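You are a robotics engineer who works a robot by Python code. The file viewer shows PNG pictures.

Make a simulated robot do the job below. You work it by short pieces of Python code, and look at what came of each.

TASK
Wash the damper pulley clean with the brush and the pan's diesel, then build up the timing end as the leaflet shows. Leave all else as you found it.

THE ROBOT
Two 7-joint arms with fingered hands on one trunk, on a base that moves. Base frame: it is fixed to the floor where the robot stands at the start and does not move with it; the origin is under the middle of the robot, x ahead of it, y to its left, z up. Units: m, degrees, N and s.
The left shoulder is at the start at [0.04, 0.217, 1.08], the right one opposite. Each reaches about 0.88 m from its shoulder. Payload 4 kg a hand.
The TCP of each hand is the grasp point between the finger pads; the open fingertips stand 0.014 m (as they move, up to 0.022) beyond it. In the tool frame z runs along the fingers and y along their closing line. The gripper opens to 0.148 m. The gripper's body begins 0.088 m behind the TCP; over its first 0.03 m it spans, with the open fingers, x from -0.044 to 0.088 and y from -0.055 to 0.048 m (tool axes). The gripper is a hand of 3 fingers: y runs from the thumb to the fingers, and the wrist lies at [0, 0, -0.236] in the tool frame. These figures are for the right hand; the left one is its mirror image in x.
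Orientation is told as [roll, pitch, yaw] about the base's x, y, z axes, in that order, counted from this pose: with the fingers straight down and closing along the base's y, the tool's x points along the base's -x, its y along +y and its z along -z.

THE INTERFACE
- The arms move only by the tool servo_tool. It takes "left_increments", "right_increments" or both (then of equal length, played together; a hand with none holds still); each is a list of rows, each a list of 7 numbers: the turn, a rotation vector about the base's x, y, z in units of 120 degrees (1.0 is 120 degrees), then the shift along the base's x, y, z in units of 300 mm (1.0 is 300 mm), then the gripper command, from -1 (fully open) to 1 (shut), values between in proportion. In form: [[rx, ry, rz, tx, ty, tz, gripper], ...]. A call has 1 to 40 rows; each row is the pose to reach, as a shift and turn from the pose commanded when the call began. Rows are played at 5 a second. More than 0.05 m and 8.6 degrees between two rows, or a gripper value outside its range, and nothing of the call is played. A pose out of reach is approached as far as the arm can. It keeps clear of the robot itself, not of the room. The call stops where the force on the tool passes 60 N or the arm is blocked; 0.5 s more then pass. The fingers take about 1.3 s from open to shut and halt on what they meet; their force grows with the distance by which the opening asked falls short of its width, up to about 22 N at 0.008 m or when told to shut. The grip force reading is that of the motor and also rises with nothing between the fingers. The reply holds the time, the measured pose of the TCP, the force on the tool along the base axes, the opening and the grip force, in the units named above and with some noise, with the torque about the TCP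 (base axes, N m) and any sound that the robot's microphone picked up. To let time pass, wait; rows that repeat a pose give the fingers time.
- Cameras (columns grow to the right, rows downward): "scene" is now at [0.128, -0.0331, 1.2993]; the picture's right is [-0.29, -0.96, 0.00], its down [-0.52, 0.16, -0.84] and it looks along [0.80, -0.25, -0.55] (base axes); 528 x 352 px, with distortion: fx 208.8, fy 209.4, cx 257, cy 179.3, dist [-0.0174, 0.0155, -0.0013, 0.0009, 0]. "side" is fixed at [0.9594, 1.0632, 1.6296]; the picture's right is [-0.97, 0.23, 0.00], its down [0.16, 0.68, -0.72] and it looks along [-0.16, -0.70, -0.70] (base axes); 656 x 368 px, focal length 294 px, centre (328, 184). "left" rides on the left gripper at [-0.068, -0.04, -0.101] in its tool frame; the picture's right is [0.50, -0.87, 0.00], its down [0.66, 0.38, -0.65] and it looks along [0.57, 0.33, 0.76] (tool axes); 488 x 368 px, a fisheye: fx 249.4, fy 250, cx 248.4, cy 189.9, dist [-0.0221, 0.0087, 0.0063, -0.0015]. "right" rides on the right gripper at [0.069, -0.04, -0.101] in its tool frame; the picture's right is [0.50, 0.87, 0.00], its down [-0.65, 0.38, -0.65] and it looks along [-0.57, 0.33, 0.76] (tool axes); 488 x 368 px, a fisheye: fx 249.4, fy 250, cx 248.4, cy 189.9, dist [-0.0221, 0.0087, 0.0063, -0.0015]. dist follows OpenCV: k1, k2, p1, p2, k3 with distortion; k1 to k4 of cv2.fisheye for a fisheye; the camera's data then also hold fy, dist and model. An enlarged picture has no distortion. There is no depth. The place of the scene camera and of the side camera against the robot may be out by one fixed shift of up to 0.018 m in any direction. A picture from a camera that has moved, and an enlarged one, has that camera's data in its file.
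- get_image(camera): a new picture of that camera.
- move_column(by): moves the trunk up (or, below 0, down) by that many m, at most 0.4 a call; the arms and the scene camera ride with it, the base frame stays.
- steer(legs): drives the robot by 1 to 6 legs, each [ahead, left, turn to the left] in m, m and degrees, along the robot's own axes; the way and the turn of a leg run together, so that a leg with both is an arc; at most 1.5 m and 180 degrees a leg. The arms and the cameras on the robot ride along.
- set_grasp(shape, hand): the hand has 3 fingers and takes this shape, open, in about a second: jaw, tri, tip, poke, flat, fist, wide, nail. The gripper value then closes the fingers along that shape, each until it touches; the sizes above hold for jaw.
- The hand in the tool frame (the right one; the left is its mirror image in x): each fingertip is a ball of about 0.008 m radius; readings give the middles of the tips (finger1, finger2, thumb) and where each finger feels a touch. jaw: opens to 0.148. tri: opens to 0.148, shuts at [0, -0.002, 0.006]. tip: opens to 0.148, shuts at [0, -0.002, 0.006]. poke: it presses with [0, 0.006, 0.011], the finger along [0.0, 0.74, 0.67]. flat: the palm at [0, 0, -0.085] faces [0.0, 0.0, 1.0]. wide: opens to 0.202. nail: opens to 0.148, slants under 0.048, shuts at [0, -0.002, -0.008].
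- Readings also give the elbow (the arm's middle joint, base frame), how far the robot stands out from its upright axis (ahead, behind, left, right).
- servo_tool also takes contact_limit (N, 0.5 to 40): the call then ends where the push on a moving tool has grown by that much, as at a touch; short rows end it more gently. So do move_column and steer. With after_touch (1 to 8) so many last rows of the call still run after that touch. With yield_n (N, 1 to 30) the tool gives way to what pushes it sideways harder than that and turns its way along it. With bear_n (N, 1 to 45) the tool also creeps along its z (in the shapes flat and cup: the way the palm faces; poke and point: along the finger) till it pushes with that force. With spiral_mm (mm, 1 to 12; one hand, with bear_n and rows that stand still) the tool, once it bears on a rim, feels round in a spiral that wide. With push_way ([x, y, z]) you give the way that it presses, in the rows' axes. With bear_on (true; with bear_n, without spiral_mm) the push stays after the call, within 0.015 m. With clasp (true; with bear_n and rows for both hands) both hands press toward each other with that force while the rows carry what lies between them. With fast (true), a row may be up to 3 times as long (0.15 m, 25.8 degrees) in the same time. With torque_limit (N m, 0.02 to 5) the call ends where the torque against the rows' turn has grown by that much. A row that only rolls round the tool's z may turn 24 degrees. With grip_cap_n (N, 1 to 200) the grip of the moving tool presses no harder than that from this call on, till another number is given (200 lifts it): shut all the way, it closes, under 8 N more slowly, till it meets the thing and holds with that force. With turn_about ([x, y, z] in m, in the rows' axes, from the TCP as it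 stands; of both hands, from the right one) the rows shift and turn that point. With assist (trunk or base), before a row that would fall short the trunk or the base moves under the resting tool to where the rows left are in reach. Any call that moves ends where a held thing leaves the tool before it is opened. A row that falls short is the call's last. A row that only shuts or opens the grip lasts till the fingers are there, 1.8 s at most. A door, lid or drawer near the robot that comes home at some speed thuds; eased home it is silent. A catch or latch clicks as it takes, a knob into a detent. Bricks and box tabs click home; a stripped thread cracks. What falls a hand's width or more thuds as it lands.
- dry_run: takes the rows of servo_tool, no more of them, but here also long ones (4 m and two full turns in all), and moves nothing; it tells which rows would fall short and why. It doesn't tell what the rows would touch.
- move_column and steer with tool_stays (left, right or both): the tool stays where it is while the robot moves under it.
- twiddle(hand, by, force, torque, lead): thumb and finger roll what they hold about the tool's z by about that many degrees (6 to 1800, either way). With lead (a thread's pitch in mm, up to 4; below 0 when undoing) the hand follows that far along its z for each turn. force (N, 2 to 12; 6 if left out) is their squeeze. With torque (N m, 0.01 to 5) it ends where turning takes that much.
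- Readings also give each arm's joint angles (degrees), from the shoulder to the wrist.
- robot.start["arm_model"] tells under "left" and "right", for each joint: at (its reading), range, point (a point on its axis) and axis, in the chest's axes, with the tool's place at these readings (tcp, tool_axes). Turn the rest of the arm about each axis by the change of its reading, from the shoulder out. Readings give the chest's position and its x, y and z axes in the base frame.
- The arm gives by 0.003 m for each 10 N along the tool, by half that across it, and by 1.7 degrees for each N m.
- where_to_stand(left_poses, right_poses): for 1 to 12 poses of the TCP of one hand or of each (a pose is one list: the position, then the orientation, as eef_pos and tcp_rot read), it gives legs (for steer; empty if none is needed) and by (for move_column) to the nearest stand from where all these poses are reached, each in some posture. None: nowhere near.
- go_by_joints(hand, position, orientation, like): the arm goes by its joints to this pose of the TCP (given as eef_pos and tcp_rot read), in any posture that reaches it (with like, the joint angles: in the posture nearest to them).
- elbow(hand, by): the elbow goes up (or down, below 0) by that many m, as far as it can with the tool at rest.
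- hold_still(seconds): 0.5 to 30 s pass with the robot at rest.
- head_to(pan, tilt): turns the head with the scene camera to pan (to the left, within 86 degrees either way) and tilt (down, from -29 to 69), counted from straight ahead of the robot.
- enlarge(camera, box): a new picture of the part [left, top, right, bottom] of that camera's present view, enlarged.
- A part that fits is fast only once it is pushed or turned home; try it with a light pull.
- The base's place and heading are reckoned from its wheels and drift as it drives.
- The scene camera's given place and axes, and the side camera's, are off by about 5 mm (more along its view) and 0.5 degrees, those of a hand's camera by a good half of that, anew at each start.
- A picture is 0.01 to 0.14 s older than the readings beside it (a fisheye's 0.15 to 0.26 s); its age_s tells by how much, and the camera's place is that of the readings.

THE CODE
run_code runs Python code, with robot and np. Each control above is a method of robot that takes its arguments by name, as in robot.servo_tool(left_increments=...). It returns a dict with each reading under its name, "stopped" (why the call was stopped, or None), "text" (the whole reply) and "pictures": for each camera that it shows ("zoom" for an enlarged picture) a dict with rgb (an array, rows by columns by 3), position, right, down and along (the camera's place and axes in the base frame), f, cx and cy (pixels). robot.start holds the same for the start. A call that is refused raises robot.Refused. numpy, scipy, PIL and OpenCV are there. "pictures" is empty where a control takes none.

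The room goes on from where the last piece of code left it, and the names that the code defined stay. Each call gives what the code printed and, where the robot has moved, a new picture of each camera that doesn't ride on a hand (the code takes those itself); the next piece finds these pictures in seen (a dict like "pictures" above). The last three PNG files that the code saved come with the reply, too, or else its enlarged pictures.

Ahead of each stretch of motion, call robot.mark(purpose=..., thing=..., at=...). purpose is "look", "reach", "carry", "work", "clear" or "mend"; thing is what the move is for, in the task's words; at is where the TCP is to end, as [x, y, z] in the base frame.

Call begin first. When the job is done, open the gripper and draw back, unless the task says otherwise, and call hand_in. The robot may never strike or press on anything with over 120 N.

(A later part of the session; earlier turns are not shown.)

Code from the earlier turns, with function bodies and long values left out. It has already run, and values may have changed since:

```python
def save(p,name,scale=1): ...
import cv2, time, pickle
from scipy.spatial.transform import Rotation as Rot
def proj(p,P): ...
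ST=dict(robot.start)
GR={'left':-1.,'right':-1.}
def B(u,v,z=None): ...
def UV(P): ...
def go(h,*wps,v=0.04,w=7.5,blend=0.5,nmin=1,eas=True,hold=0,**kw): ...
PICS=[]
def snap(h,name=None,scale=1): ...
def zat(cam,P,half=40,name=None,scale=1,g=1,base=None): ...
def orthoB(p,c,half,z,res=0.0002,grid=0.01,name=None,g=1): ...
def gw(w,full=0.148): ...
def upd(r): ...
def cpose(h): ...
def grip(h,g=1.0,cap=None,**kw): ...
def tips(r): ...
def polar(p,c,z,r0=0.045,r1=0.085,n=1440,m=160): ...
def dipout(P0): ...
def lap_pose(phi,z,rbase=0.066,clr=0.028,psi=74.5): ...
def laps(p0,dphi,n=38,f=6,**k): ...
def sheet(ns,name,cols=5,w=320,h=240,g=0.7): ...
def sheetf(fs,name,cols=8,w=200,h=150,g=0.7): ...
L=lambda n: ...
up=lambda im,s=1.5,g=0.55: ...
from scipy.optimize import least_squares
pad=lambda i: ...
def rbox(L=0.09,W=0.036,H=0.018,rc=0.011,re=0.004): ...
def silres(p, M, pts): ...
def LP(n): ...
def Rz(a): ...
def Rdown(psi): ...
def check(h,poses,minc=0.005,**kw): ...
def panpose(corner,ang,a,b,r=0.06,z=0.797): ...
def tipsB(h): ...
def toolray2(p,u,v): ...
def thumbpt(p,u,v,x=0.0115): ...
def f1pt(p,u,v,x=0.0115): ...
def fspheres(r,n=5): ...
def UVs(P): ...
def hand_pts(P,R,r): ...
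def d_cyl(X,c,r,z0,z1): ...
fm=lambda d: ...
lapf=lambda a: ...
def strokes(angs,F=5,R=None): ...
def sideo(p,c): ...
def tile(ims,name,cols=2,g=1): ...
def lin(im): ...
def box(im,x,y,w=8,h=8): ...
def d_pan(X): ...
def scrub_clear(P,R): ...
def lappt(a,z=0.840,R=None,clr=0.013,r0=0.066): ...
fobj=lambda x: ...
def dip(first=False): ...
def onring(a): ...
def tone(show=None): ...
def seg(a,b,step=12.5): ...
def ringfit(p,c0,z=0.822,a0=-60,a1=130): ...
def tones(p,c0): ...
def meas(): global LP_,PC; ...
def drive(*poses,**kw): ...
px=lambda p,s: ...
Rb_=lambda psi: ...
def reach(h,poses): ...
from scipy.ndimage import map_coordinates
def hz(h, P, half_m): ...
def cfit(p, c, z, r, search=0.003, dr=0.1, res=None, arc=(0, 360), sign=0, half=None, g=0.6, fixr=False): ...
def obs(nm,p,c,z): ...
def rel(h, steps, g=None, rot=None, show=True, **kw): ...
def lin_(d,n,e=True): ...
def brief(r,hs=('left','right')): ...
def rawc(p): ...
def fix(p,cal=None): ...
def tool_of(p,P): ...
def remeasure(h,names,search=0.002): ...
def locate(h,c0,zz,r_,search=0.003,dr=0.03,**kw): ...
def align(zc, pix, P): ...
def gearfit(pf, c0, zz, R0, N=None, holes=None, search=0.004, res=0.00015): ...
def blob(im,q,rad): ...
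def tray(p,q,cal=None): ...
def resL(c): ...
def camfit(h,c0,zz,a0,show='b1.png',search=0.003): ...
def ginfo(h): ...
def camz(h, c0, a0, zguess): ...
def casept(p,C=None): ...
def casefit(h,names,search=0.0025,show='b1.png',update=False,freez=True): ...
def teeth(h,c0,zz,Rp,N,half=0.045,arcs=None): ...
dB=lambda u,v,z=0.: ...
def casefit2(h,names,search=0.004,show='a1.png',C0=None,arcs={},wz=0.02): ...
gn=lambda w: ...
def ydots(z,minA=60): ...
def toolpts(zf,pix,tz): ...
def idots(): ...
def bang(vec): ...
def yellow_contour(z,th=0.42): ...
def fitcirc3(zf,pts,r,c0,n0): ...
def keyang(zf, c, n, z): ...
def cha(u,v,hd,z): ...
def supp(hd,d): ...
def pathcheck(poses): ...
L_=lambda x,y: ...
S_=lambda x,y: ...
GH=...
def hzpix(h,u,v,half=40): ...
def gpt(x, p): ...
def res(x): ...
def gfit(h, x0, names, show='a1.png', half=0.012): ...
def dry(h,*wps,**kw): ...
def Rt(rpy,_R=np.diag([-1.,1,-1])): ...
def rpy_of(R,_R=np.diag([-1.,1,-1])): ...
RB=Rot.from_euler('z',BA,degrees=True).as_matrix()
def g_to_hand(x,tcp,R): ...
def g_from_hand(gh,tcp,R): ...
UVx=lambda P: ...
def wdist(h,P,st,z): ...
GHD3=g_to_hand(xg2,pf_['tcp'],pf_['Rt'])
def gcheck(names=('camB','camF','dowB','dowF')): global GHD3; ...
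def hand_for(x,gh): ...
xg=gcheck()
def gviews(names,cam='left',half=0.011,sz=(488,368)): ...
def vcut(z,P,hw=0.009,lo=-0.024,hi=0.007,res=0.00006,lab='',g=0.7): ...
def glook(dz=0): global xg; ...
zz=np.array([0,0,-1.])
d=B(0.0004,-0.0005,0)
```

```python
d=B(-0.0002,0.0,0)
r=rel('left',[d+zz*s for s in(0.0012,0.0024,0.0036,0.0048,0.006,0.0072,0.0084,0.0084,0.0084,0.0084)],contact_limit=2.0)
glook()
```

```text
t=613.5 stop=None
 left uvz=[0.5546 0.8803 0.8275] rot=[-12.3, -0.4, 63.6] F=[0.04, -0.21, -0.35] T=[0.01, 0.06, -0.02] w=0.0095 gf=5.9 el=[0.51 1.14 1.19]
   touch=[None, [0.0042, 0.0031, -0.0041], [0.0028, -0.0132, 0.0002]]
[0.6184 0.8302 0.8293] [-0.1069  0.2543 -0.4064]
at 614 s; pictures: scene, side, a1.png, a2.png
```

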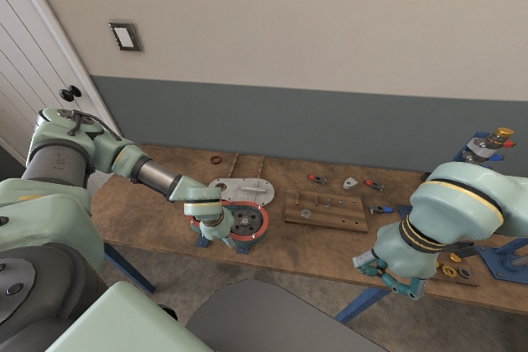

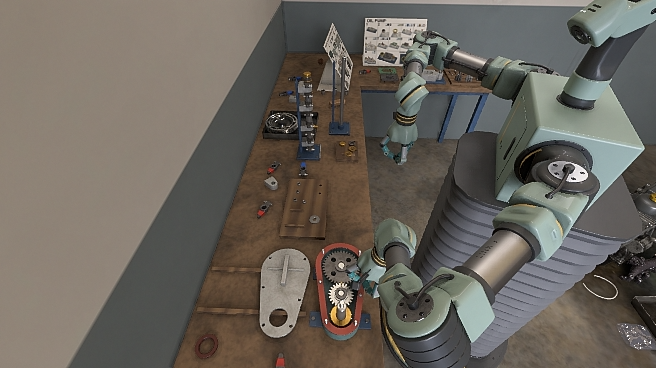

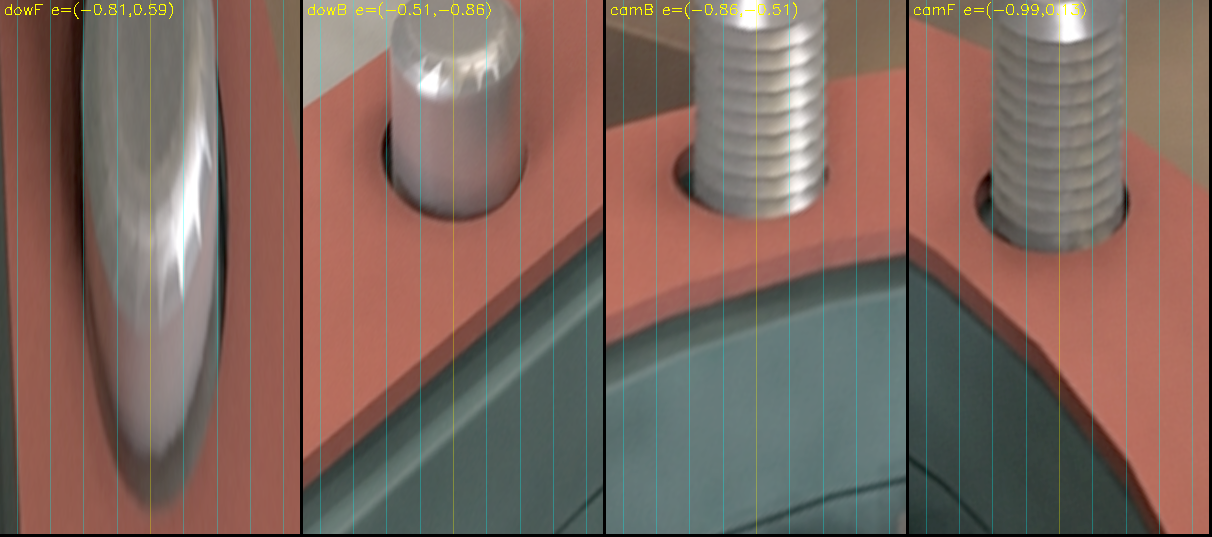

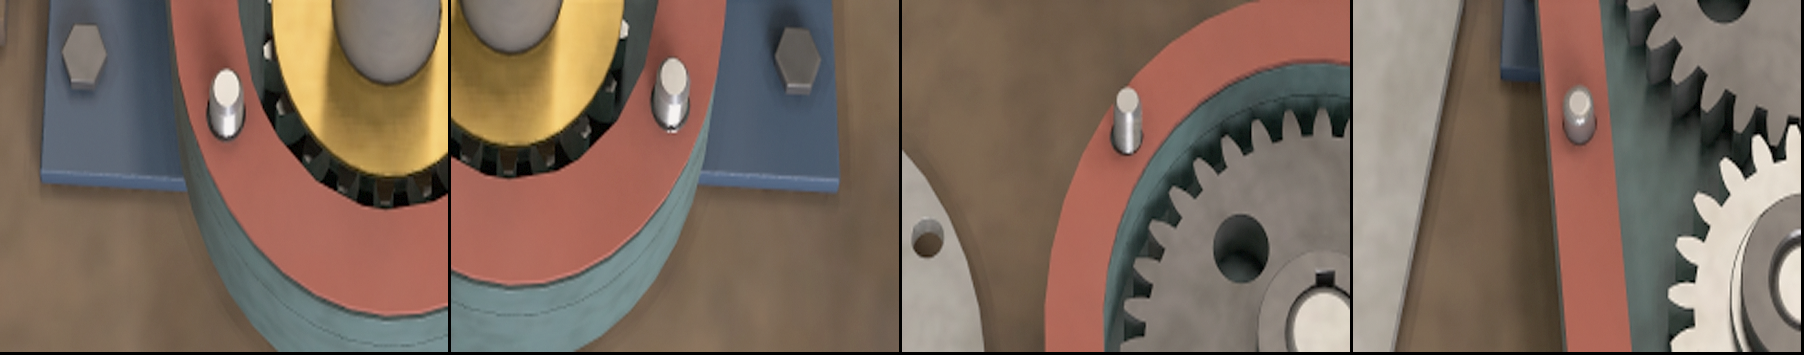

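```python
GREF=dict(cmd=cpose('left'),xg=g_from_hand(GHD3,*cpose('left'))); print(GREF['xg'][:3],np.degrees(GREF['xg'][3:]))
robot.mark(purpose='clear',thing='red gasket',at=[float(x) for x in B(0.56,0.88,0.93)])
r=grip('left',gn(0.034))
print(ST['left_fingertips'])
glook(); snap('left','a3.png',1.5)
```

```text
[0.6192 0.8268 0.829 ] [-0.0046  0.2735 -0.1617]
t=614.6 stop=None
 left uvz=[0.5546 0.8803 0.8277] rot=[-12.4, -0.4, 63.6] F=[-0.14, 0.05, -0.08] T=[0.01, -0.02, -0.01] w=0.0352 gf=0.1 el=[0.51 1.14 1.19]
[[-0.0235, 0.0126, -0.0073], [0.022, 0.0136, -0.0076], [-0.0002, -0.0268, -0.0076]]
[0.6184 0.8301 0.8294] [-0.1131  0.2319 -0.4195]
at 615 s; pictures: scene, side, a1.png, a2.png, a3.png
```

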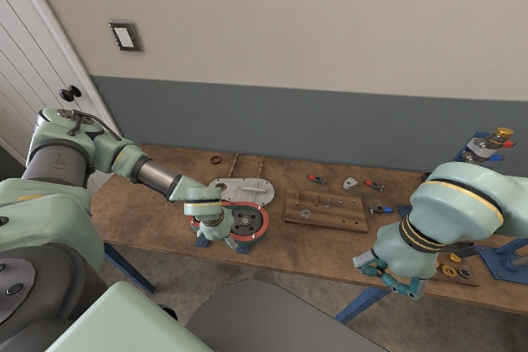

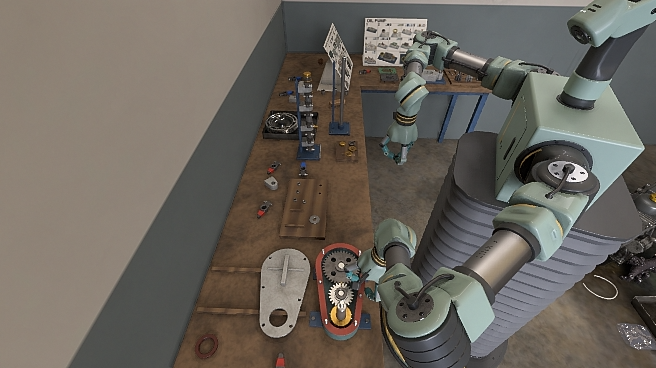

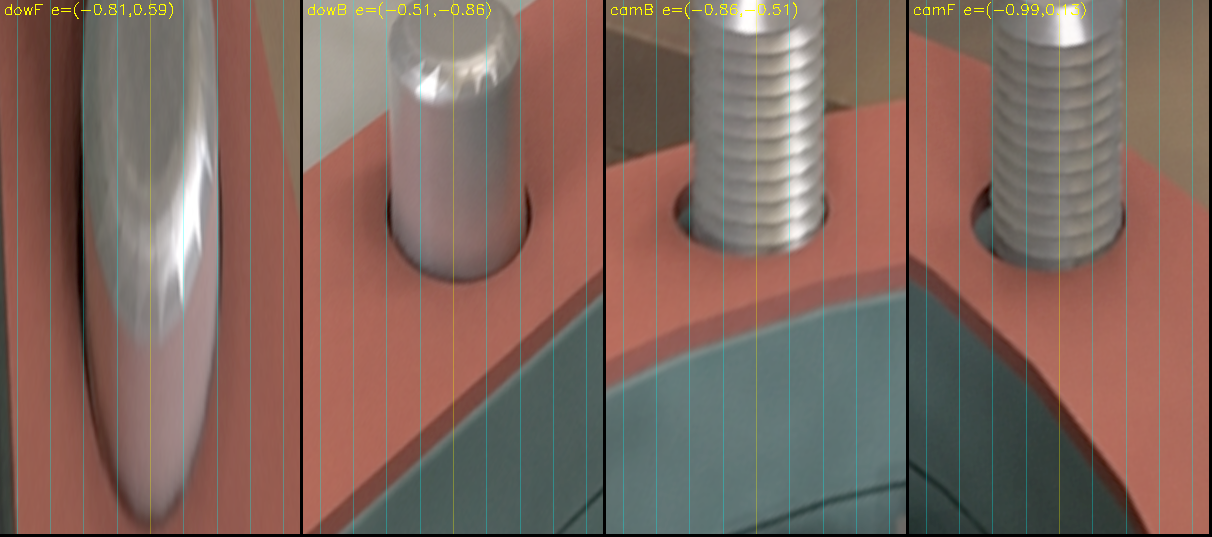

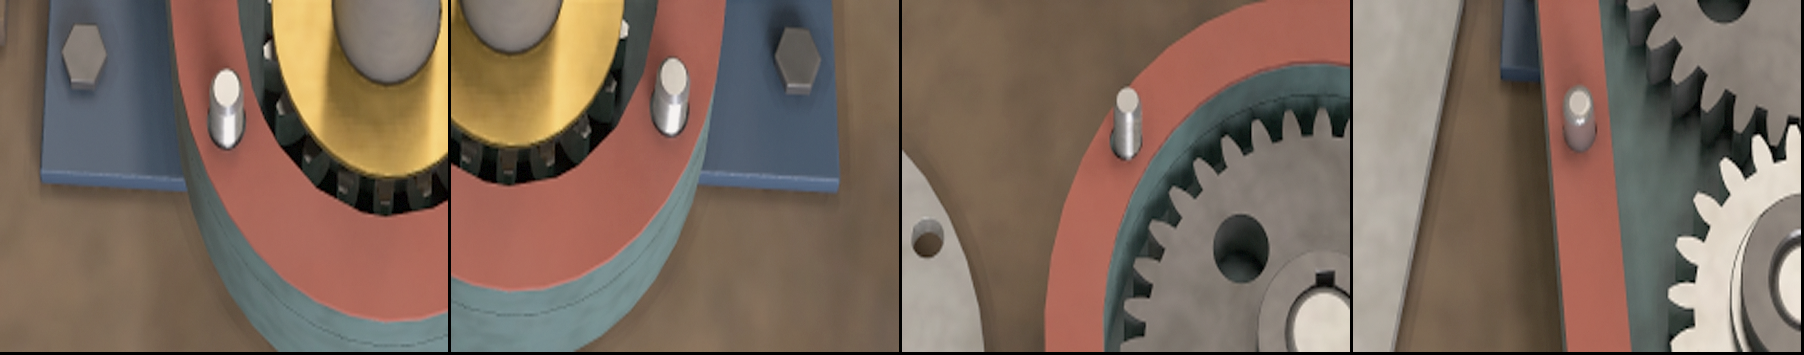

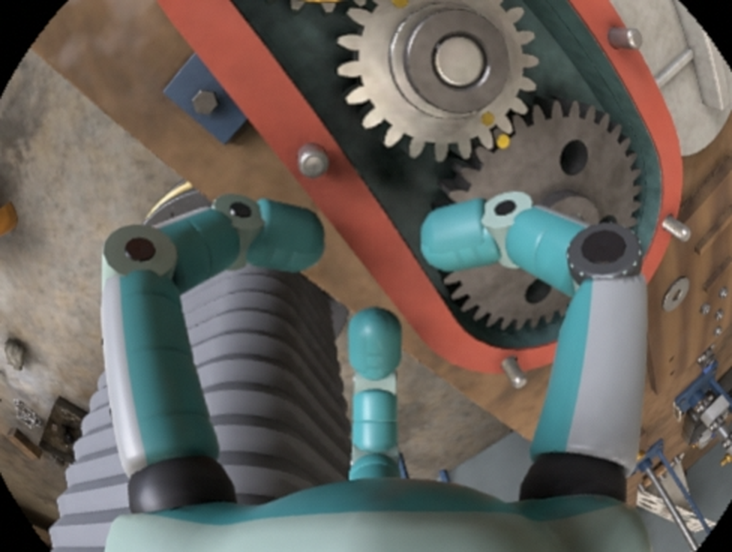

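```python
Pa,Ra=cpose('left')
robot.mark(purpose='reach',thing='timing cover',at=[float(x) for x in B(0.79,0.865,0.795)])
r=go('left',(Pa+[0,0,0.05],Ra,gn(0.04)),(B(0.65,0.865,0.91),Rb_(85),gn(0.08)),(B(0.7895,0.865,0.885),Rb_(90),-1.0),v=0.035)
r=upd(robot.set_grasp(shape='jaw',hand='left')); GR['left']=-1; brief(r,('left',))
pl=fix(snap('left','a2.png',1.5))
orthoB(pl,(0.79,0.89),(0.10,0.16),0.779,res=0.0004,grid=0.02,name='a1.png',g=0.8)
```

```text
t=617.2 stop=None
 left uvz=[0.7881 0.8676 0.8833] rot=[-0.3, 0.1, 74.4] F=[-0.8, 0.4, 0.4] T=[0.01, 0.0, 0.02] w=0.1428 gf=0.0 el=[0.57 1.03 1.22]
t=618.1 stop=None
 left uvz=[0.7881 0.8677 0.8831] rot=[-0.4, 0.1, 74.4] F=[0.1, -0.4, -0.3] T=[0.0, -0.01, 0.0] w=0.147 gf=0.1 el=[0.57 1.03 1.22]
at 618 s; pictures: scene, side, a2.png, a1.png
```

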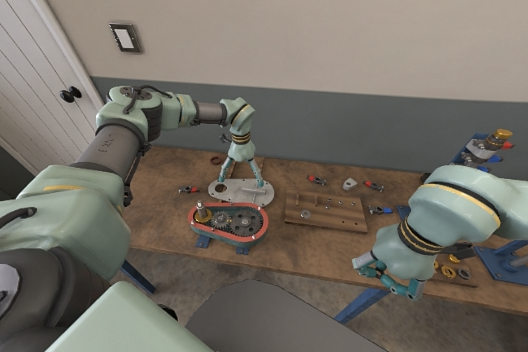

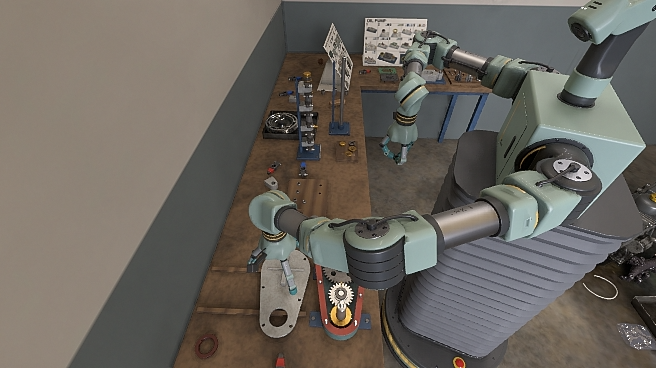

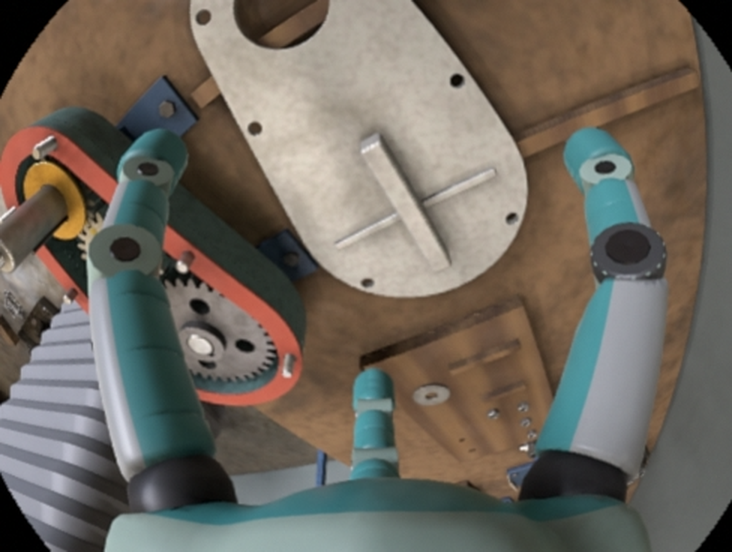

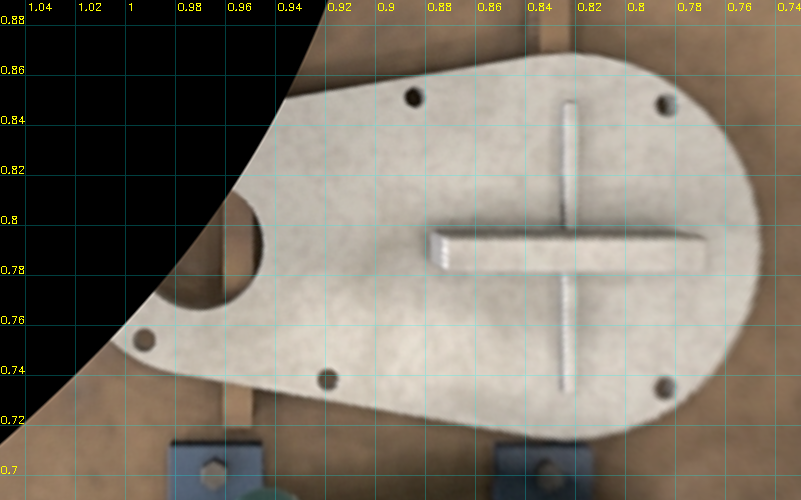

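```python
X_,Y_=np.meshgrid(np.arange(-0.08,0.21,0.0005),np.arange(-0.08,0.08,0.0005))
m_=np.zeros_like(X_,bool)
for t_ in np.linspace(0,1,60): m_|=np.hypot(X_-0.146*t_,Y_)<0.077+(0.053-0.077)*t_
m_&=np.hypot(X_-0.146,Y_)>0.0255; Ar=m_.sum()*0.0005**2; print(Ar,X_[m_].mean(),(X_[m_].mean()*Ar*0.006+0.003*2.6e-5)/(Ar*0.006+2.6e-5),'kg',(Ar*0.006+2.6e-5)*2700)
def holefit(h,x0,names,rr={},search=0.002,show='a1.png',free='uvzy',half=0.012,HP=None):
    HP=HP or GH; obs_=[];ovs=[]
    for k in names:
        P=gpt(x0,HP[k]); p=fix(snap(h)); PICS.pop(); u,v=proj(p,P)
        if not(8<u<480 and 8<v<360): print(k,'out of view'); continue
        zf=fix(hz(h,P,half)); r0=rr.get(k,0.0043)
        c,r1,ov=cfit(zf,UVx(P)[:2],P[2],r0,search=search,dr=0.08,half=r0*1.4+search,g=0.8); obs_.append((k,zf,np.array(proj(zf,B(*c,P[2]))))); ovs.append(cv2.resize(ov,(300,300)))
    idx=[i for i,ch in enumerate('uvzaby') if ch in free]
    def full(y): x=np.array(x0,float); x[idx]=y; return x
    res=lambda y:np.concatenate([(np.array(proj(zf,gpt(full(y),HP[k])))-q)/zf['f']*250 for k,zf,q in obs_])
    s=least_squares(res,np.array(x0)[idx],x_scale=np.array([1e-3]*3+[1e-2]*3)[idx]); x=full(s.x)
    if show: tile(ovs,show,6)
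    print('pose',x[:3].round(4),'rot',np.degrees(x[3:]).round(2),'res px',s.fun.round(2),'tcp',UV(zf['tcp'])); return x,zf
xc,zf=holefit('left',np.r_[0.7915,0.8235,0.779,0,0,0],['camB','camF','dowB','dowF','crF'])
```

```text
0.030902 0.047207636237136856 0.04177086565568661 kg 0.5708124
pose [0.7917 0.8237 0.7795] rot [ 0.    0.   -0.15] res px [-0.11  0.02 -0.32 -0.2   0.48 -0.12 -0.09 -0.08 -0.09  0.25] tcp [0.7881 0.8682 0.8852]
at 618 s; pictures: a1.png
```

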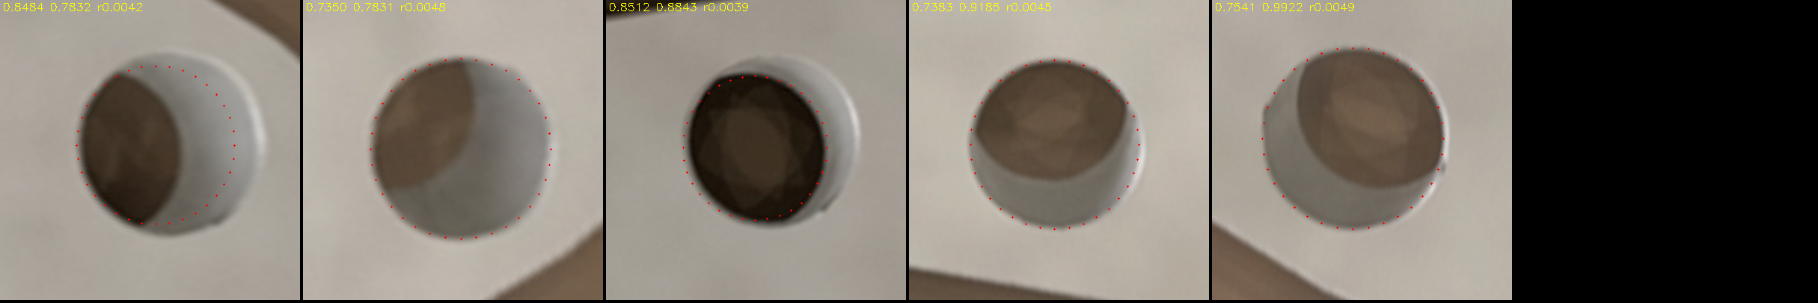

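```python
r=go('left',(B(0.7847,0.8587,0.818),Rb_(90),gw(0.034)),v=0.02,hold=3,nmin=5)
print(ST['left_fingertips'])
pl=fix(snap('left','a2.png',1.5))
xc,zf=holefit('left',xc,['camB','camF','dowB','dowF','crF'],rr=dict(camB=0.0049,camF=0.0049,crF=0.0049,dowB=0.0045,dowF=0.0045))
```

```text
t=620.7 stop=None
 left uvz=[0.7861 0.8584 0.8171] rot=[-0.4, 0.1, 74.4] F=[0.01, -0.06, -0.23] T=[-0.01, 0.02, -0.02] w=0.0373 gf=1.7 el=[0.58 1.01 1.18]
[[-0.0191, 0.0112, 0.0048], [0.0188, 0.0106, 0.0046], [0.0006, -0.0261, 0.0051]]
crF out of view
pose [0.7923 0.825  0.7819] rot [0.   0.   0.07] res px [-3.22  0.84  1.28 -2.25  2.35 -1.39 -1.02  2.38] tcp [0.786  0.86   0.8196]
at 621 s; pictures: scene, side, a2.png, a1.png
```

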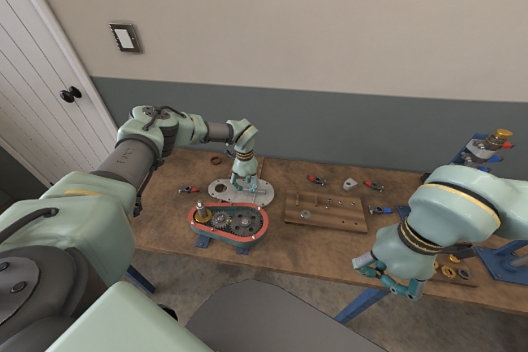

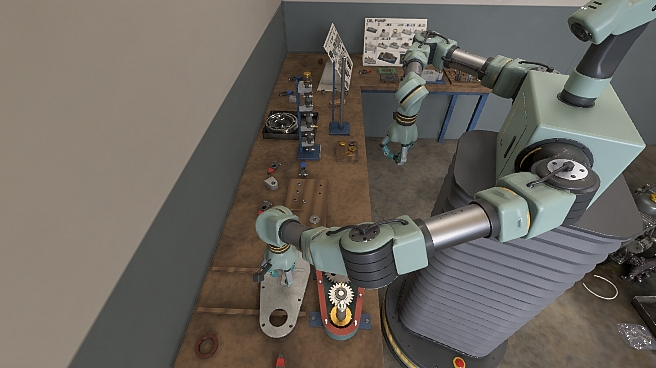

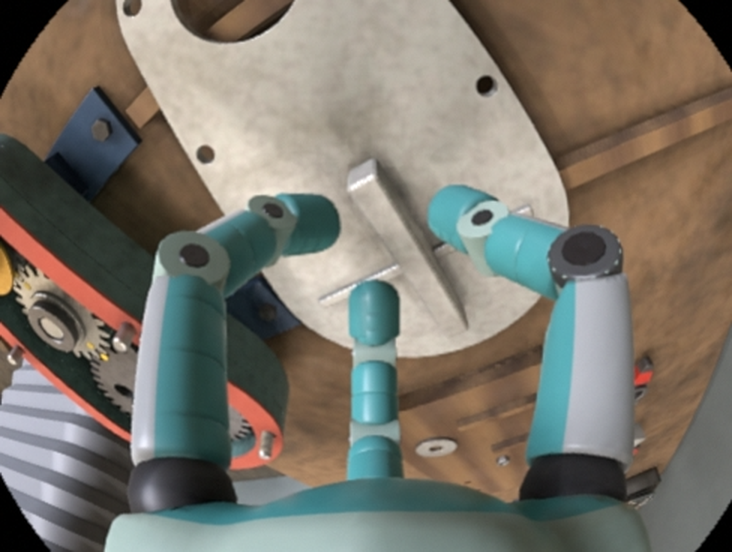

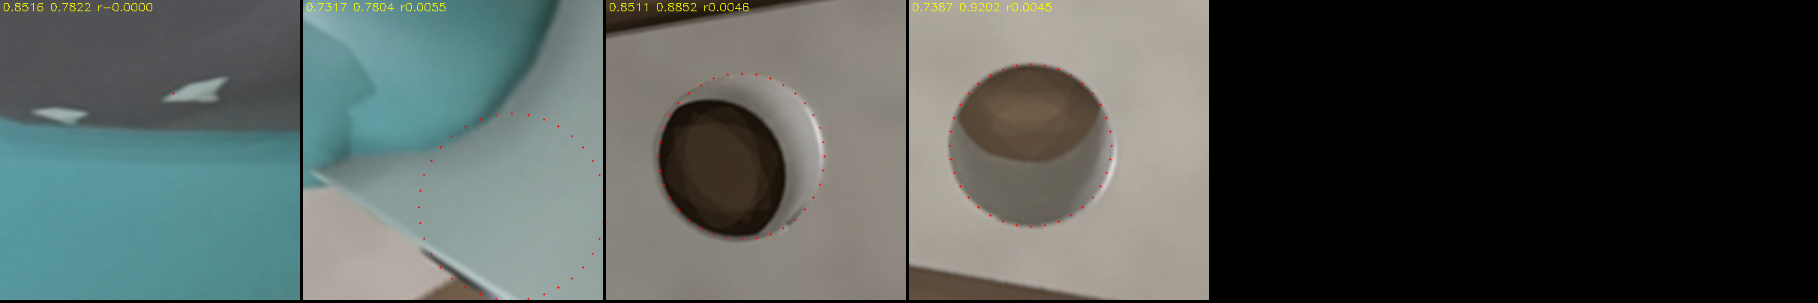

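```python
r=rel('left',lin_(zz*0.0235,5),contact_limit=3)
r=grip('left',1.0,cap=200)
print(ST['left_fingertips'])
pl=fix(snap('left','a2.png',1.5))
```

```text
t=623.1 stop=None
 left uvz=[0.7847 0.8577 0.7949] rot=[-0.4, 0.1, 74.4] F=[0.8, -0.5, 0.6] T=[0.0, 0.03, 0.02] w=0.0334 gf=0.0 el=[0.57 1.   1.16]
t=624.5 stop=None
 left uvz=[0.7841 0.8576 0.7944] rot=[-0.3, 0.1, 74.4] F=[-0.53, -0.27, 0.19] T=[-0.02, 0.03, 0.0] w=0.0129 gf=22.3 el=[0.58 1.   1.16]
   touch=[[-0.0052, 0.0011, 0.0049], [0.0029, 0.0016, 0.006], [0.0002, -0.0136, 0.0057]]
[[-0.0071, 0.0059, 0.0051], [0.0042, 0.0054, 0.0065], [0.0001, -0.0202, 0.0061]]
at 625 s; pictures: scene, side, a2.png
```

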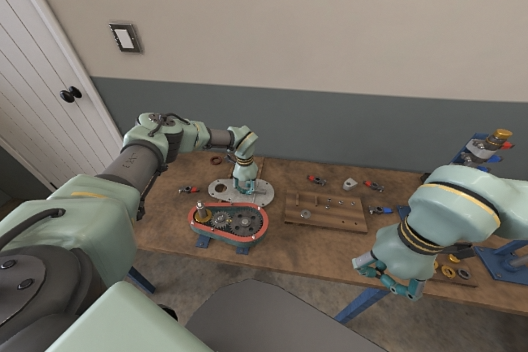

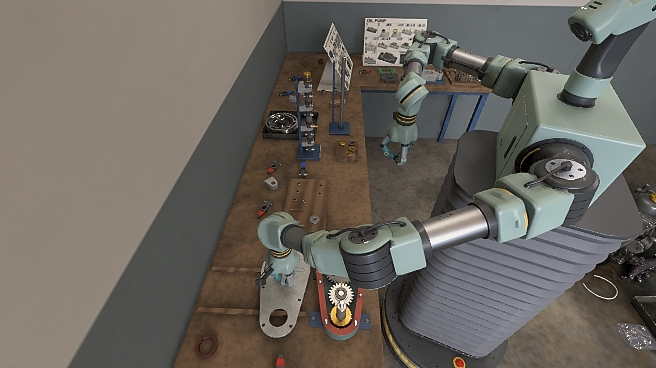

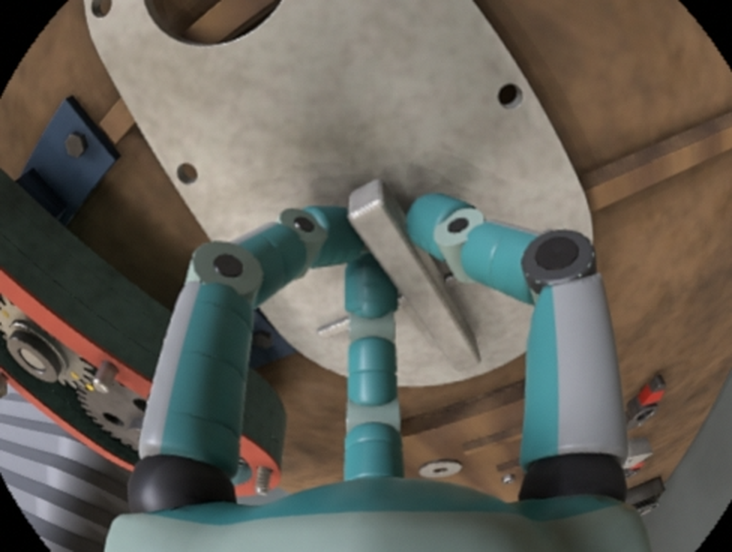

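```python
RRC=dict(camB=0.0049,camF=0.0049,crF=0.0049,crB=0.0049,dowB=0.0045,dowF=0.0045)
xc=np.r_[0.7917,0.8245,0.780,0,0,0]
xc0,zf=holefit('left',xc,['dowB','dowF','crF'],rr=RRC,show=None)
CH0=g_to_hand(xc0,zf['tcp'],zf['Rt'])
robot.mark(purpose='carry',thing='timing cover',at=[float(x) for x in B(0.611,0.865,0.85)])
r=rel('left',list(lin_(-zz*0.012,4))+[-zz*0.012]*4)
pf_=fix(snap('left','a2.png',1.5))
xc1,zf=holefit('left',g_from_hand(CH0,pf_['tcp'],pf_['Rt']),['dowB','dowF','crF'],rr=RRC,free='uvzaby',search=0.004)
```

```text
crF out of view
pose [0.79   0.8235 0.7797] rot [ 0.    0.   -0.68] res px [-0. -0. -0. -0.] tcp [0.7833 0.8584 0.7977]
t=626.3 stop=None
 left uvz=[0.7864 0.8571 0.8068] rot=[-0.3, 0.1, 74.4] F=[-0.21, 0.07, -5.49] T=[-0.03, 0.06, -0.02] w=0.0135 gf=22.0 el=[0.58 1.01 1.17]
   touch=[None, None, [-0.0006, -0.0143, 0.0054]]
crF out of view
pose [0.7897 0.8246 0.7907] rot [-0.34 -0.05 -0.88] res px [ 0. -0.  0.  0.] tcp [0.7836 0.8602 0.8092]
at 626 s; pictures: scene, side, a2.png, a1.png
```

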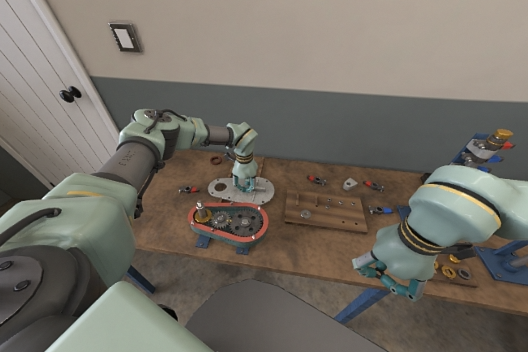

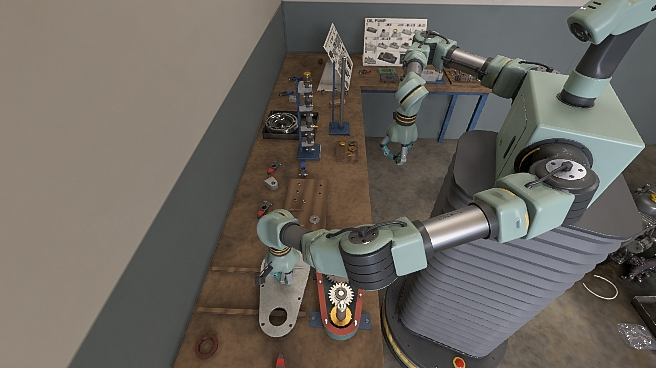

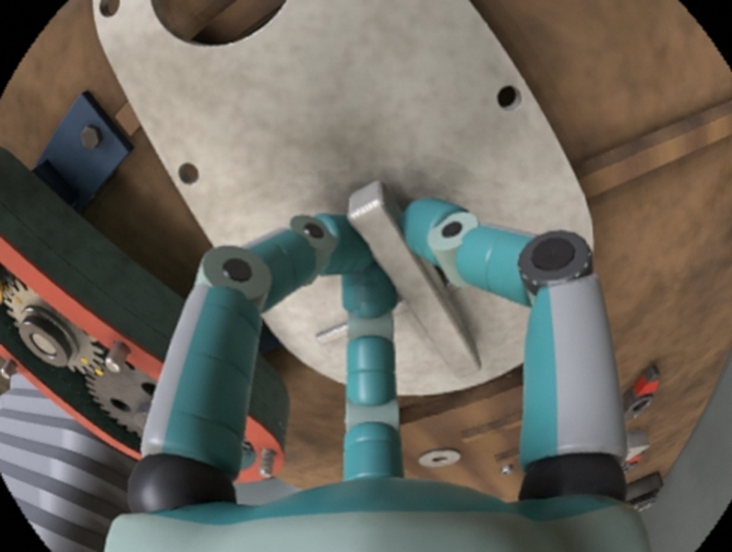

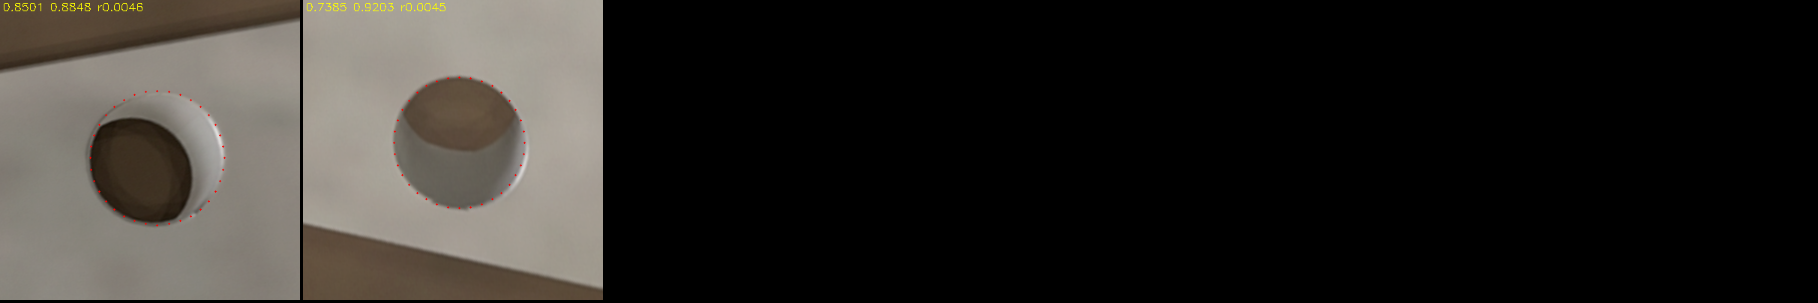

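```python
print(ST['left_fingertips'])
def cov_pts(m):
    R1,R2,L,rh=m; ph=np.arcsin((R1-R2)/L); out=[]
    for a in np.linspace(np.pi/2-ph,3*np.pi/2+ph,70): n=np.array([np.cos(a),np.sin(a)]); out.append((*(R1*n),*n))
    for a in np.linspace(-np.pi/2+ph,np.pi/2-ph,40): n=np.array([np.cos(a),np.sin(a)]); out.append((*(R2*n+[L,0]),*n))
    for sg in(1,-1):
        n=np.array([np.sin(ph),sg*np.cos(ph)])
        for t in np.linspace(0.02,0.98,45): out.append((*(R1*n*(1-t)+(R2*n+[L,0])*t),*n))
    for a in np.linspace(0,2*np.pi,48,endpoint=False): n=np.array([np.cos(a),np.sin(a)]); out.append((*(rh*n+[L,0]),*(-n)))
    return np.array(out)
def gpts(x,pp): 
    return (x[:3]+Rot.from_rotvec(x[3:]).apply(np.c_[-pp[:,1],pp[:,0],np.zeros(len(pp))]))@RB.T
def edgefit(ps,x0,m0,free='uvzaby',fitm=False,srch=(0.005,0.002,0.001),show='a1.png',holes=None):
    ps=ps if isinstance(ps,list) else[ps]; x=np.array(x0,float); m=np.array(m0,float); idx=[i for i,ch in enumerate('uvzaby') if ch in free]
    for sr in srch:
        data=[]
        for p in ps:
            cp=cov_pts(m); im=cv2.GaussianBlur(p['rgb'].astype(np.float32),(0,0),0.7); H_,W_=im.shape[:2]
            ts=np.linspace(-sr-0.002,sr+0.002,61); UVs=np.stack([proj(p,gpts(x,cp[:,:2]+t*cp[:,2:])) for t in ts],1)
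            col=np.stack([map_coordinates(im[...,k],[UVs[...,1],UVs[...,0]],order=1,cval=0) for k in range(3)],-1)
            ok=(UVs.min(1)>2).all(1)&(UVs[...,0].max(1)<W_-3)&(UVs[...,1].max(1)<H_-3)
            teal=((col[...,1]-col[...,0])>12).any(1)&False
            lum=col.mean(-1); gr=-np.gradient(lum,axis=1); gr[:,np.abs(ts)>sr]=0; j=gr.argmax(1); ii=np.arange(len(cp))
            a_,b_,c_=gr[ii,np.maximum(j-1,0)],gr[ii,j],gr[ii,np.minimum(j+1,60)]; t=ts[j]+(ts[1]-ts[0])*np.clip(0.5*(a_-c_)/(a_-2*b_+c_-1e-9),-1,1)
            inn=col[ii,np.maximum(j-int(0.0016/(ts[1]-ts[0])),0)]; outc=col[ii,np.minimum(j+int(0.0016/(ts[1]-ts[0])),60)]
            ok&=(inn.mean(1)-outc.mean(1)>18)&(inn[:,0]>=inn[:,1]-1)&(inn[:,0]-inn[:,2]<0.22*inn[:,0])&(inn[:,0]>inn[:,2]+2)&(np.abs(t)<sr*0.98)
            cl=Rot.from_rotvec(x[3:]).inv().apply(UVx(p['position'])-x[:3]); cl=np.array([cl[1],-cl[0]])
            ok&=((cp[:,:2]-cl)*cp[:,2:]).sum(1)>0.001
            data.append((p,ok,proj(p,gpts(x,cp[:,:2]+t[:,None]*cp[:,2:]))))
        def full(y):
            xx=x.copy(); xx[idx]=y[:len(idx)]; return xx,(y[len(idx):] if fitm else m)
        def res(y):
            xx,mm=full(y); cp=cov_pts(mm); out=[]
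            for p,ok,q in data:
                a=proj(p,gpts(xx,cp[ok,:2])); tt=proj(p,gpts(xx,cp[ok,:2]+0.0005*cp[ok][:,[3,2]]*[1,-1]))-a; tt/=np.linalg.norm(tt,axis=1)[:,None]
                out.append((((q[ok]-a)[:,::-1]*[1,-1])*tt).sum(1)*250/p['f'])
            return np.concatenate(out)
        s=least_squares(res,np.r_[x[idx],m if fitm else[]],x_scale=np.r_[np.array([1e-3]*3+[1e-2]*3)[idx],[1e-3]*4 if fitm else[]],loss='cauchy',f_scale=0.3); x,m=full(s.x)
    if show:
        p,ok,q=data[0]; o=cv2.resize(p['rgb'],None,fx=2,fy=2,interpolation=cv2.INTER_CUBIC)
        for a in proj(p,gpts(x,cov_pts(m)[ok,:2])): cv2.circle(o,(int(round(a[0]*2+.5)),int(round(a[1]*2+.5))),1,(255,0,0),-1)
        for k in GH: a=proj(p,gpt(x,GH[k])); cv2.circle(o,(int(round(a[0]*2+.5)),int(round(a[1]*2+.5))),2,(0,255,0),-1)
        save(o,show)
    print('pose',x[:3].round(4),'rot',np.degrees(x[3:]).round(2),'model',m.round(4),'n',len(s.fun),'mad px %.2f'%np.median(np.abs(s.fun))); return x,m
LP=[p for p in PICS if p.get('hand')=='left'][-6:]; print([UV(p['tcp']) for p in LP])
pA=fix([p for p in LP if abs(p['tcp'][2]-0.883)<0.003][-1]); pB=fix([p for p in LP if abs(p['tcp'][2]-0.7945)<0.003][-1]); pC=fix(LP[-1])
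xA,mA=edgefit(pA,np.r_[0.7917,0.8237,0.7795,0,0,0],[0.077,0.053,0.147,0.0255],free='uvy',fitm=True)
xB,_=edgefit(pB,xc0,mA,show='a2.png'); xC,_=edgefit(pC,xc1,mA,show='a3.png')
```

```text
[[-0.0057, 0.0048, 0.0044], [0.0055, 0.0048, 0.0053], [0.0004, -0.0192, 0.0056]]
[array([0.5546, 0.8803, 0.8277]), array([0.5546, 0.8803, 0.8277]), array([0.7881, 0.8677, 0.8831]), array([0.7861, 0.8584, 0.8171]), array([0.7841, 0.8576, 0.7944]), array([0.7864, 0.8571, 0.8068])]
pose [0.7916 0.8238 0.7795] rot [ 0.    0.   -0.24] model [0.0769 0.052  0.1463 0.0254] n 162 mad px 0.13
pose [0.7904 0.8238 0.7794] rot [-0.13 -0.16 -0.28] model [0.0769 0.052  0.1463 0.0254] n 111 mad px 0.11
pose [0.7899 0.8249 0.7933] rot [-2.54  0.53 -0.68] model [0.0769 0.052  0.1463 0.0254] n 112 mad px 0.11
at 626 s; pictures: a1.png, a2.png, a3.png
```

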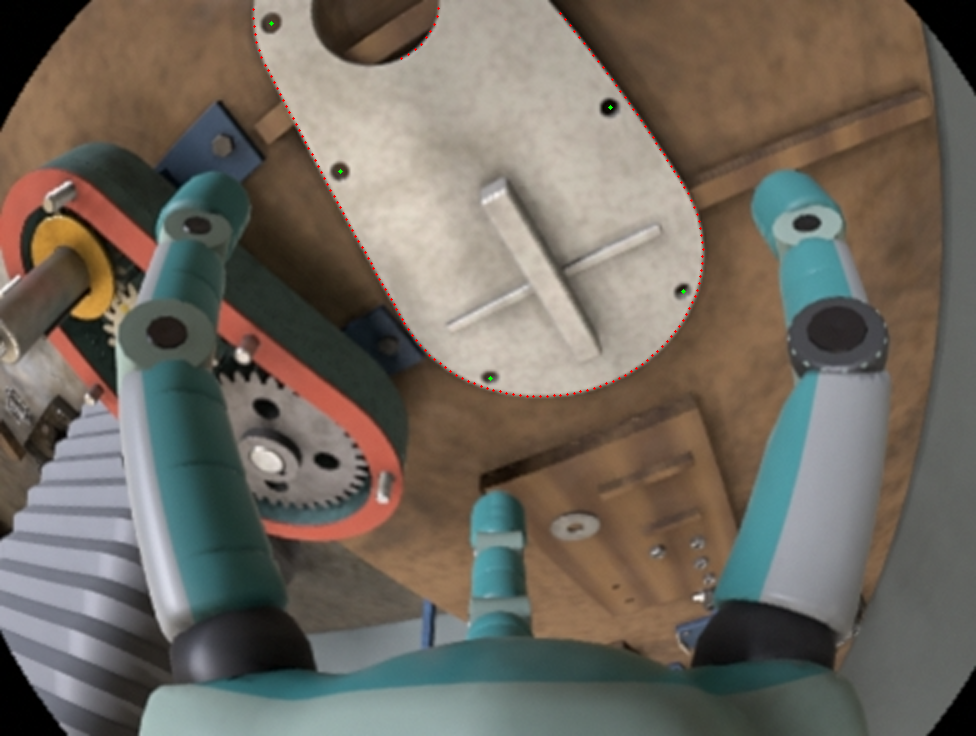

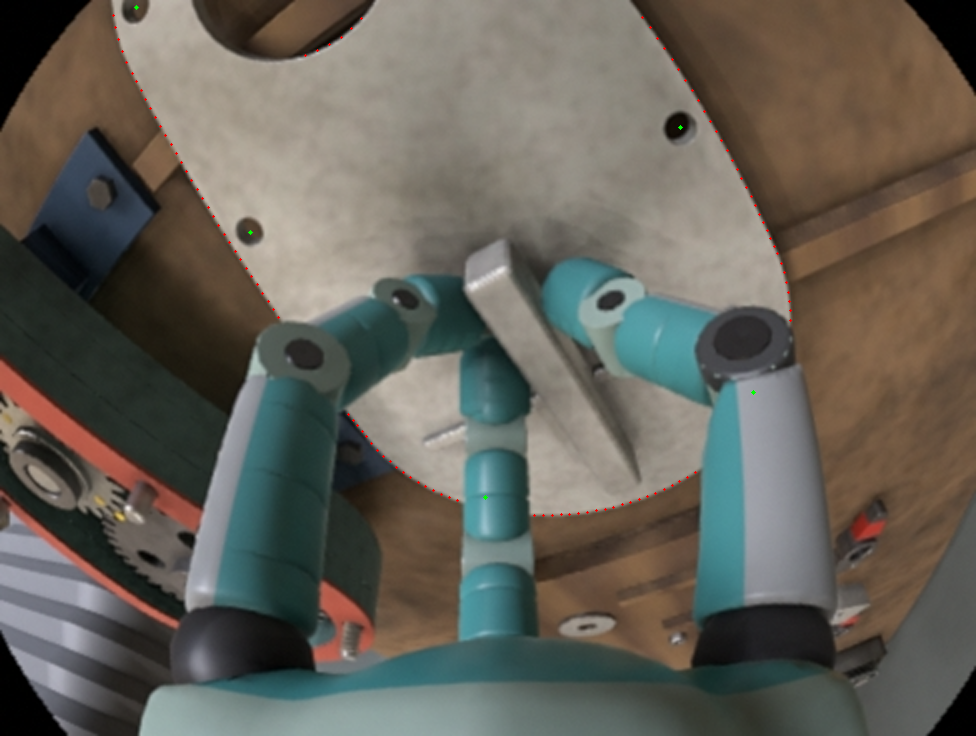

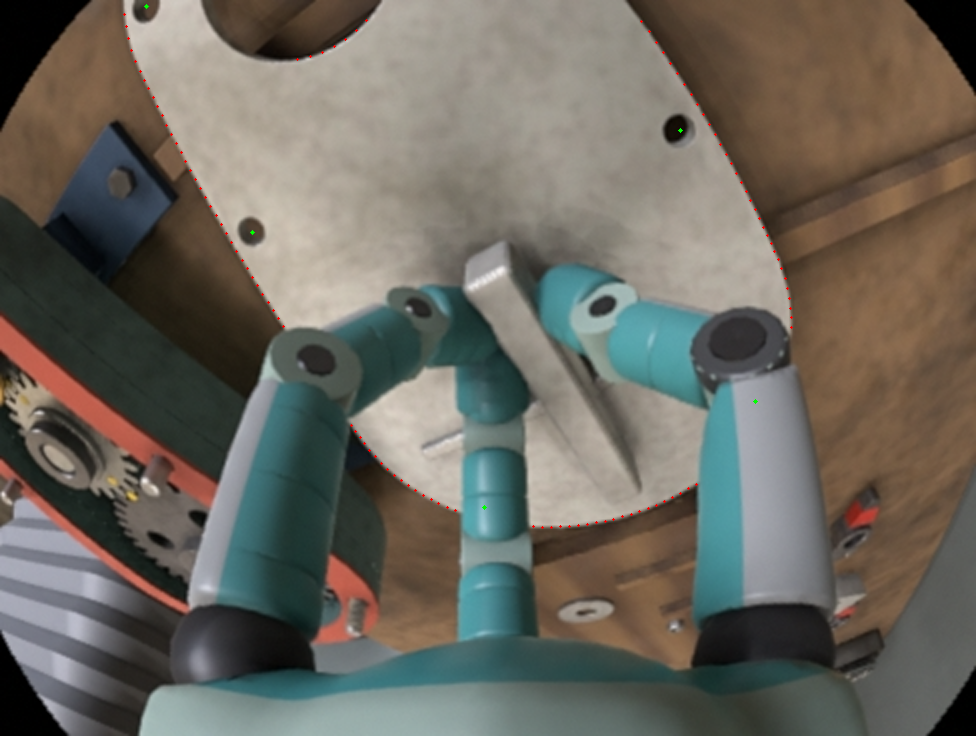

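```python
CH=g_to_hand(xC,pC['tcp'],pC['Rt'])
def ccheck(show='a1.png',srch=(0.005,0.002,0.001)):
    global CH
    p=fix(snap('left')); x,_=edgefit(p,g_from_hand(CH,p['tcp'],p['Rt']),mA,show=show,srch=srch)
    g=g_to_hand(x,p['tcp'],p['Rt']); print('in hand',g[0],'change',Rot.from_matrix(g[1]@CH[1].T).as_rotvec(degrees=True)); CH=g; return x,p
P1,R1_=hand_for(np.r_[0.785,0.826,0.87,0,0,np.radians(-0.3)],CH); P2,R2_=hand_for(np.r_[0.765,0.828,0.935,0,0,np.radians(-0.3)],CH)
r=go('left',(P1,R1_,1.0),(P2,R2_,1.0),v=0.02,hold=3)
x_,p_=ccheck(); print(ST['left_fingertips'])
```

```text
t=629.0 stop=None
 left uvz=[0.761  0.8625 0.9527] rot=[-0.8, -2.3, 74.4] F=[-0.24, -0.18, -5.54] T=[-0.02, 0.04, -0.02] w=0.0135 gf=22.1 el=[0.56 1.05 1.26]
   touch=[None, None, [0.0009, -0.0145, 0.005]]
pose [0.7651 0.8296 0.9381] rot [-1.7   0.07 -0.87] model [0.0769 0.052  0.1463 0.0254] n 112 mad px 0.14
in hand [ 0.0356 -0.0062  0.0152] change [-0.1961  1.5191  0.2139]
[[-0.0057, 0.0048, 0.0044], [0.0038, 0.0051, 0.0045], [0.0004, -0.0192, 0.0056]]
at 629 s; pictures: scene, side, a1.png
```

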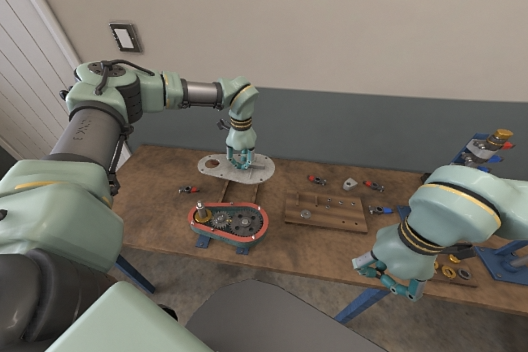

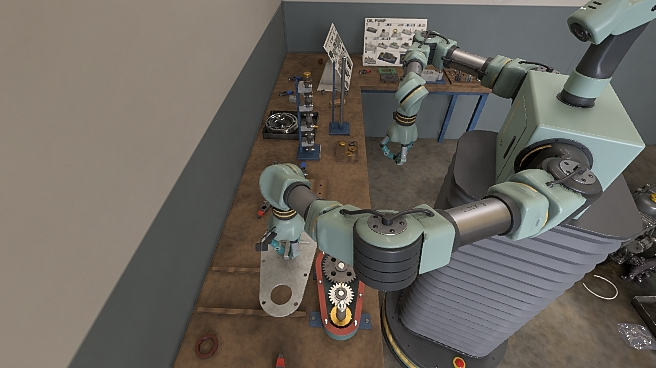

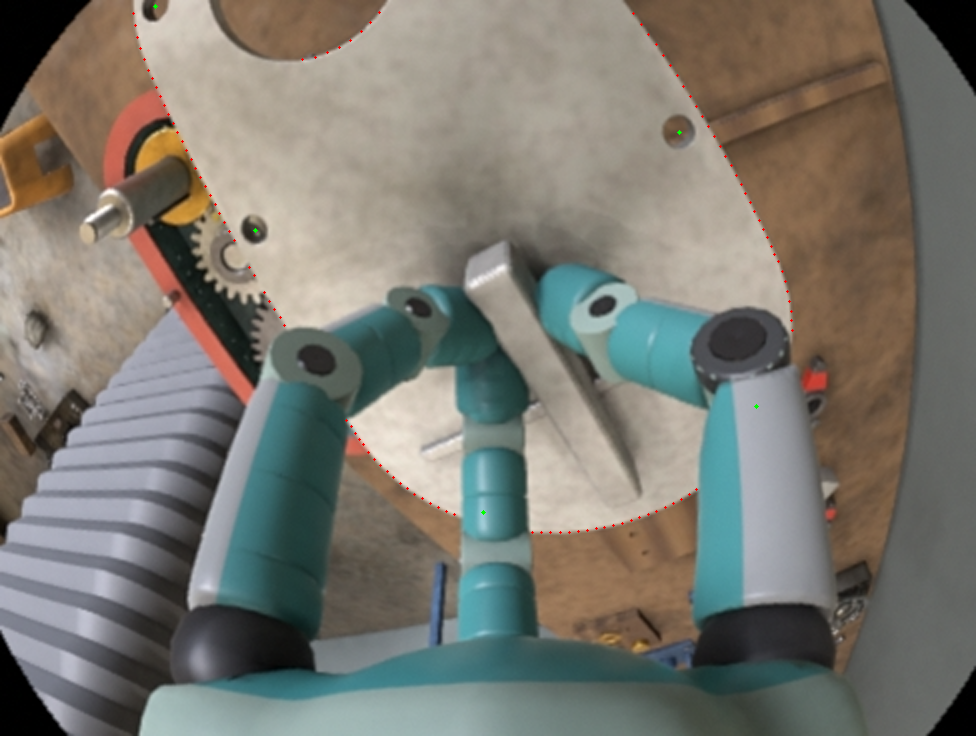

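```python
XT=np.r_[0.618,0.830,0.828+0.006,0,0,np.radians(-0.35)]
def ct(z,pitch=0):
    x=XT.copy(); x[2]=z; x[3]=np.radians(pitch); return hand_for(x,CH)
r=go('left',(*ct(0.935,0.7),1.0),(*ct(0.895,1.0),1.0),(*ct(0.857,1.2),1.0),v=0.025,hold=3,blend=0.3)
x_,p_=ccheck()
def sviews(x,cam='side',names=('crB','crF','camB','camF','dowB','dowF'),name='a2.png',cols=3,dz=0):
    ims=[]
    for k in names:
        P=gpt(x,GH[k]); z=zat(cam,P+[0,0,0.0145+dz],half=(14,11)); im=cv2.resize(z['rgb'],(448,352),interpolation=cv2.INTER_CUBIC); cv2.putText(im,k,(4,16),0,0.6,(255,255,0),1); ims.append(im)
    tile(ims,name,cols,g=0.8)
sviews(x_); sviews(x_,'scene',name='a3.png')
```

```text
t=631.9 stop=None
 left uvz=[0.6101 0.864  0.8761] rot=[-1.0, -5.0, 74.7] F=[-0.02, 0.26, -5.55] T=[-0.02, 0.06, 0.0] w=0.0135 gf=22.5 el=[0.54 1.09 1.23]
   touch=[None, None, [-0.0002, -0.0146, 0.0051]]
pose [0.6165 0.8302 0.8601] rot [-0.73  0.26 -0.55] model [0.0769 0.052  0.1463 0.0254] n 114 mad px 0.11
in hand [ 0.0358 -0.0062  0.0144] change [-0.3408  1.8037  0.0977]
at 632 s; pictures: scene, side, a1.png, a2.png, a3.png
```

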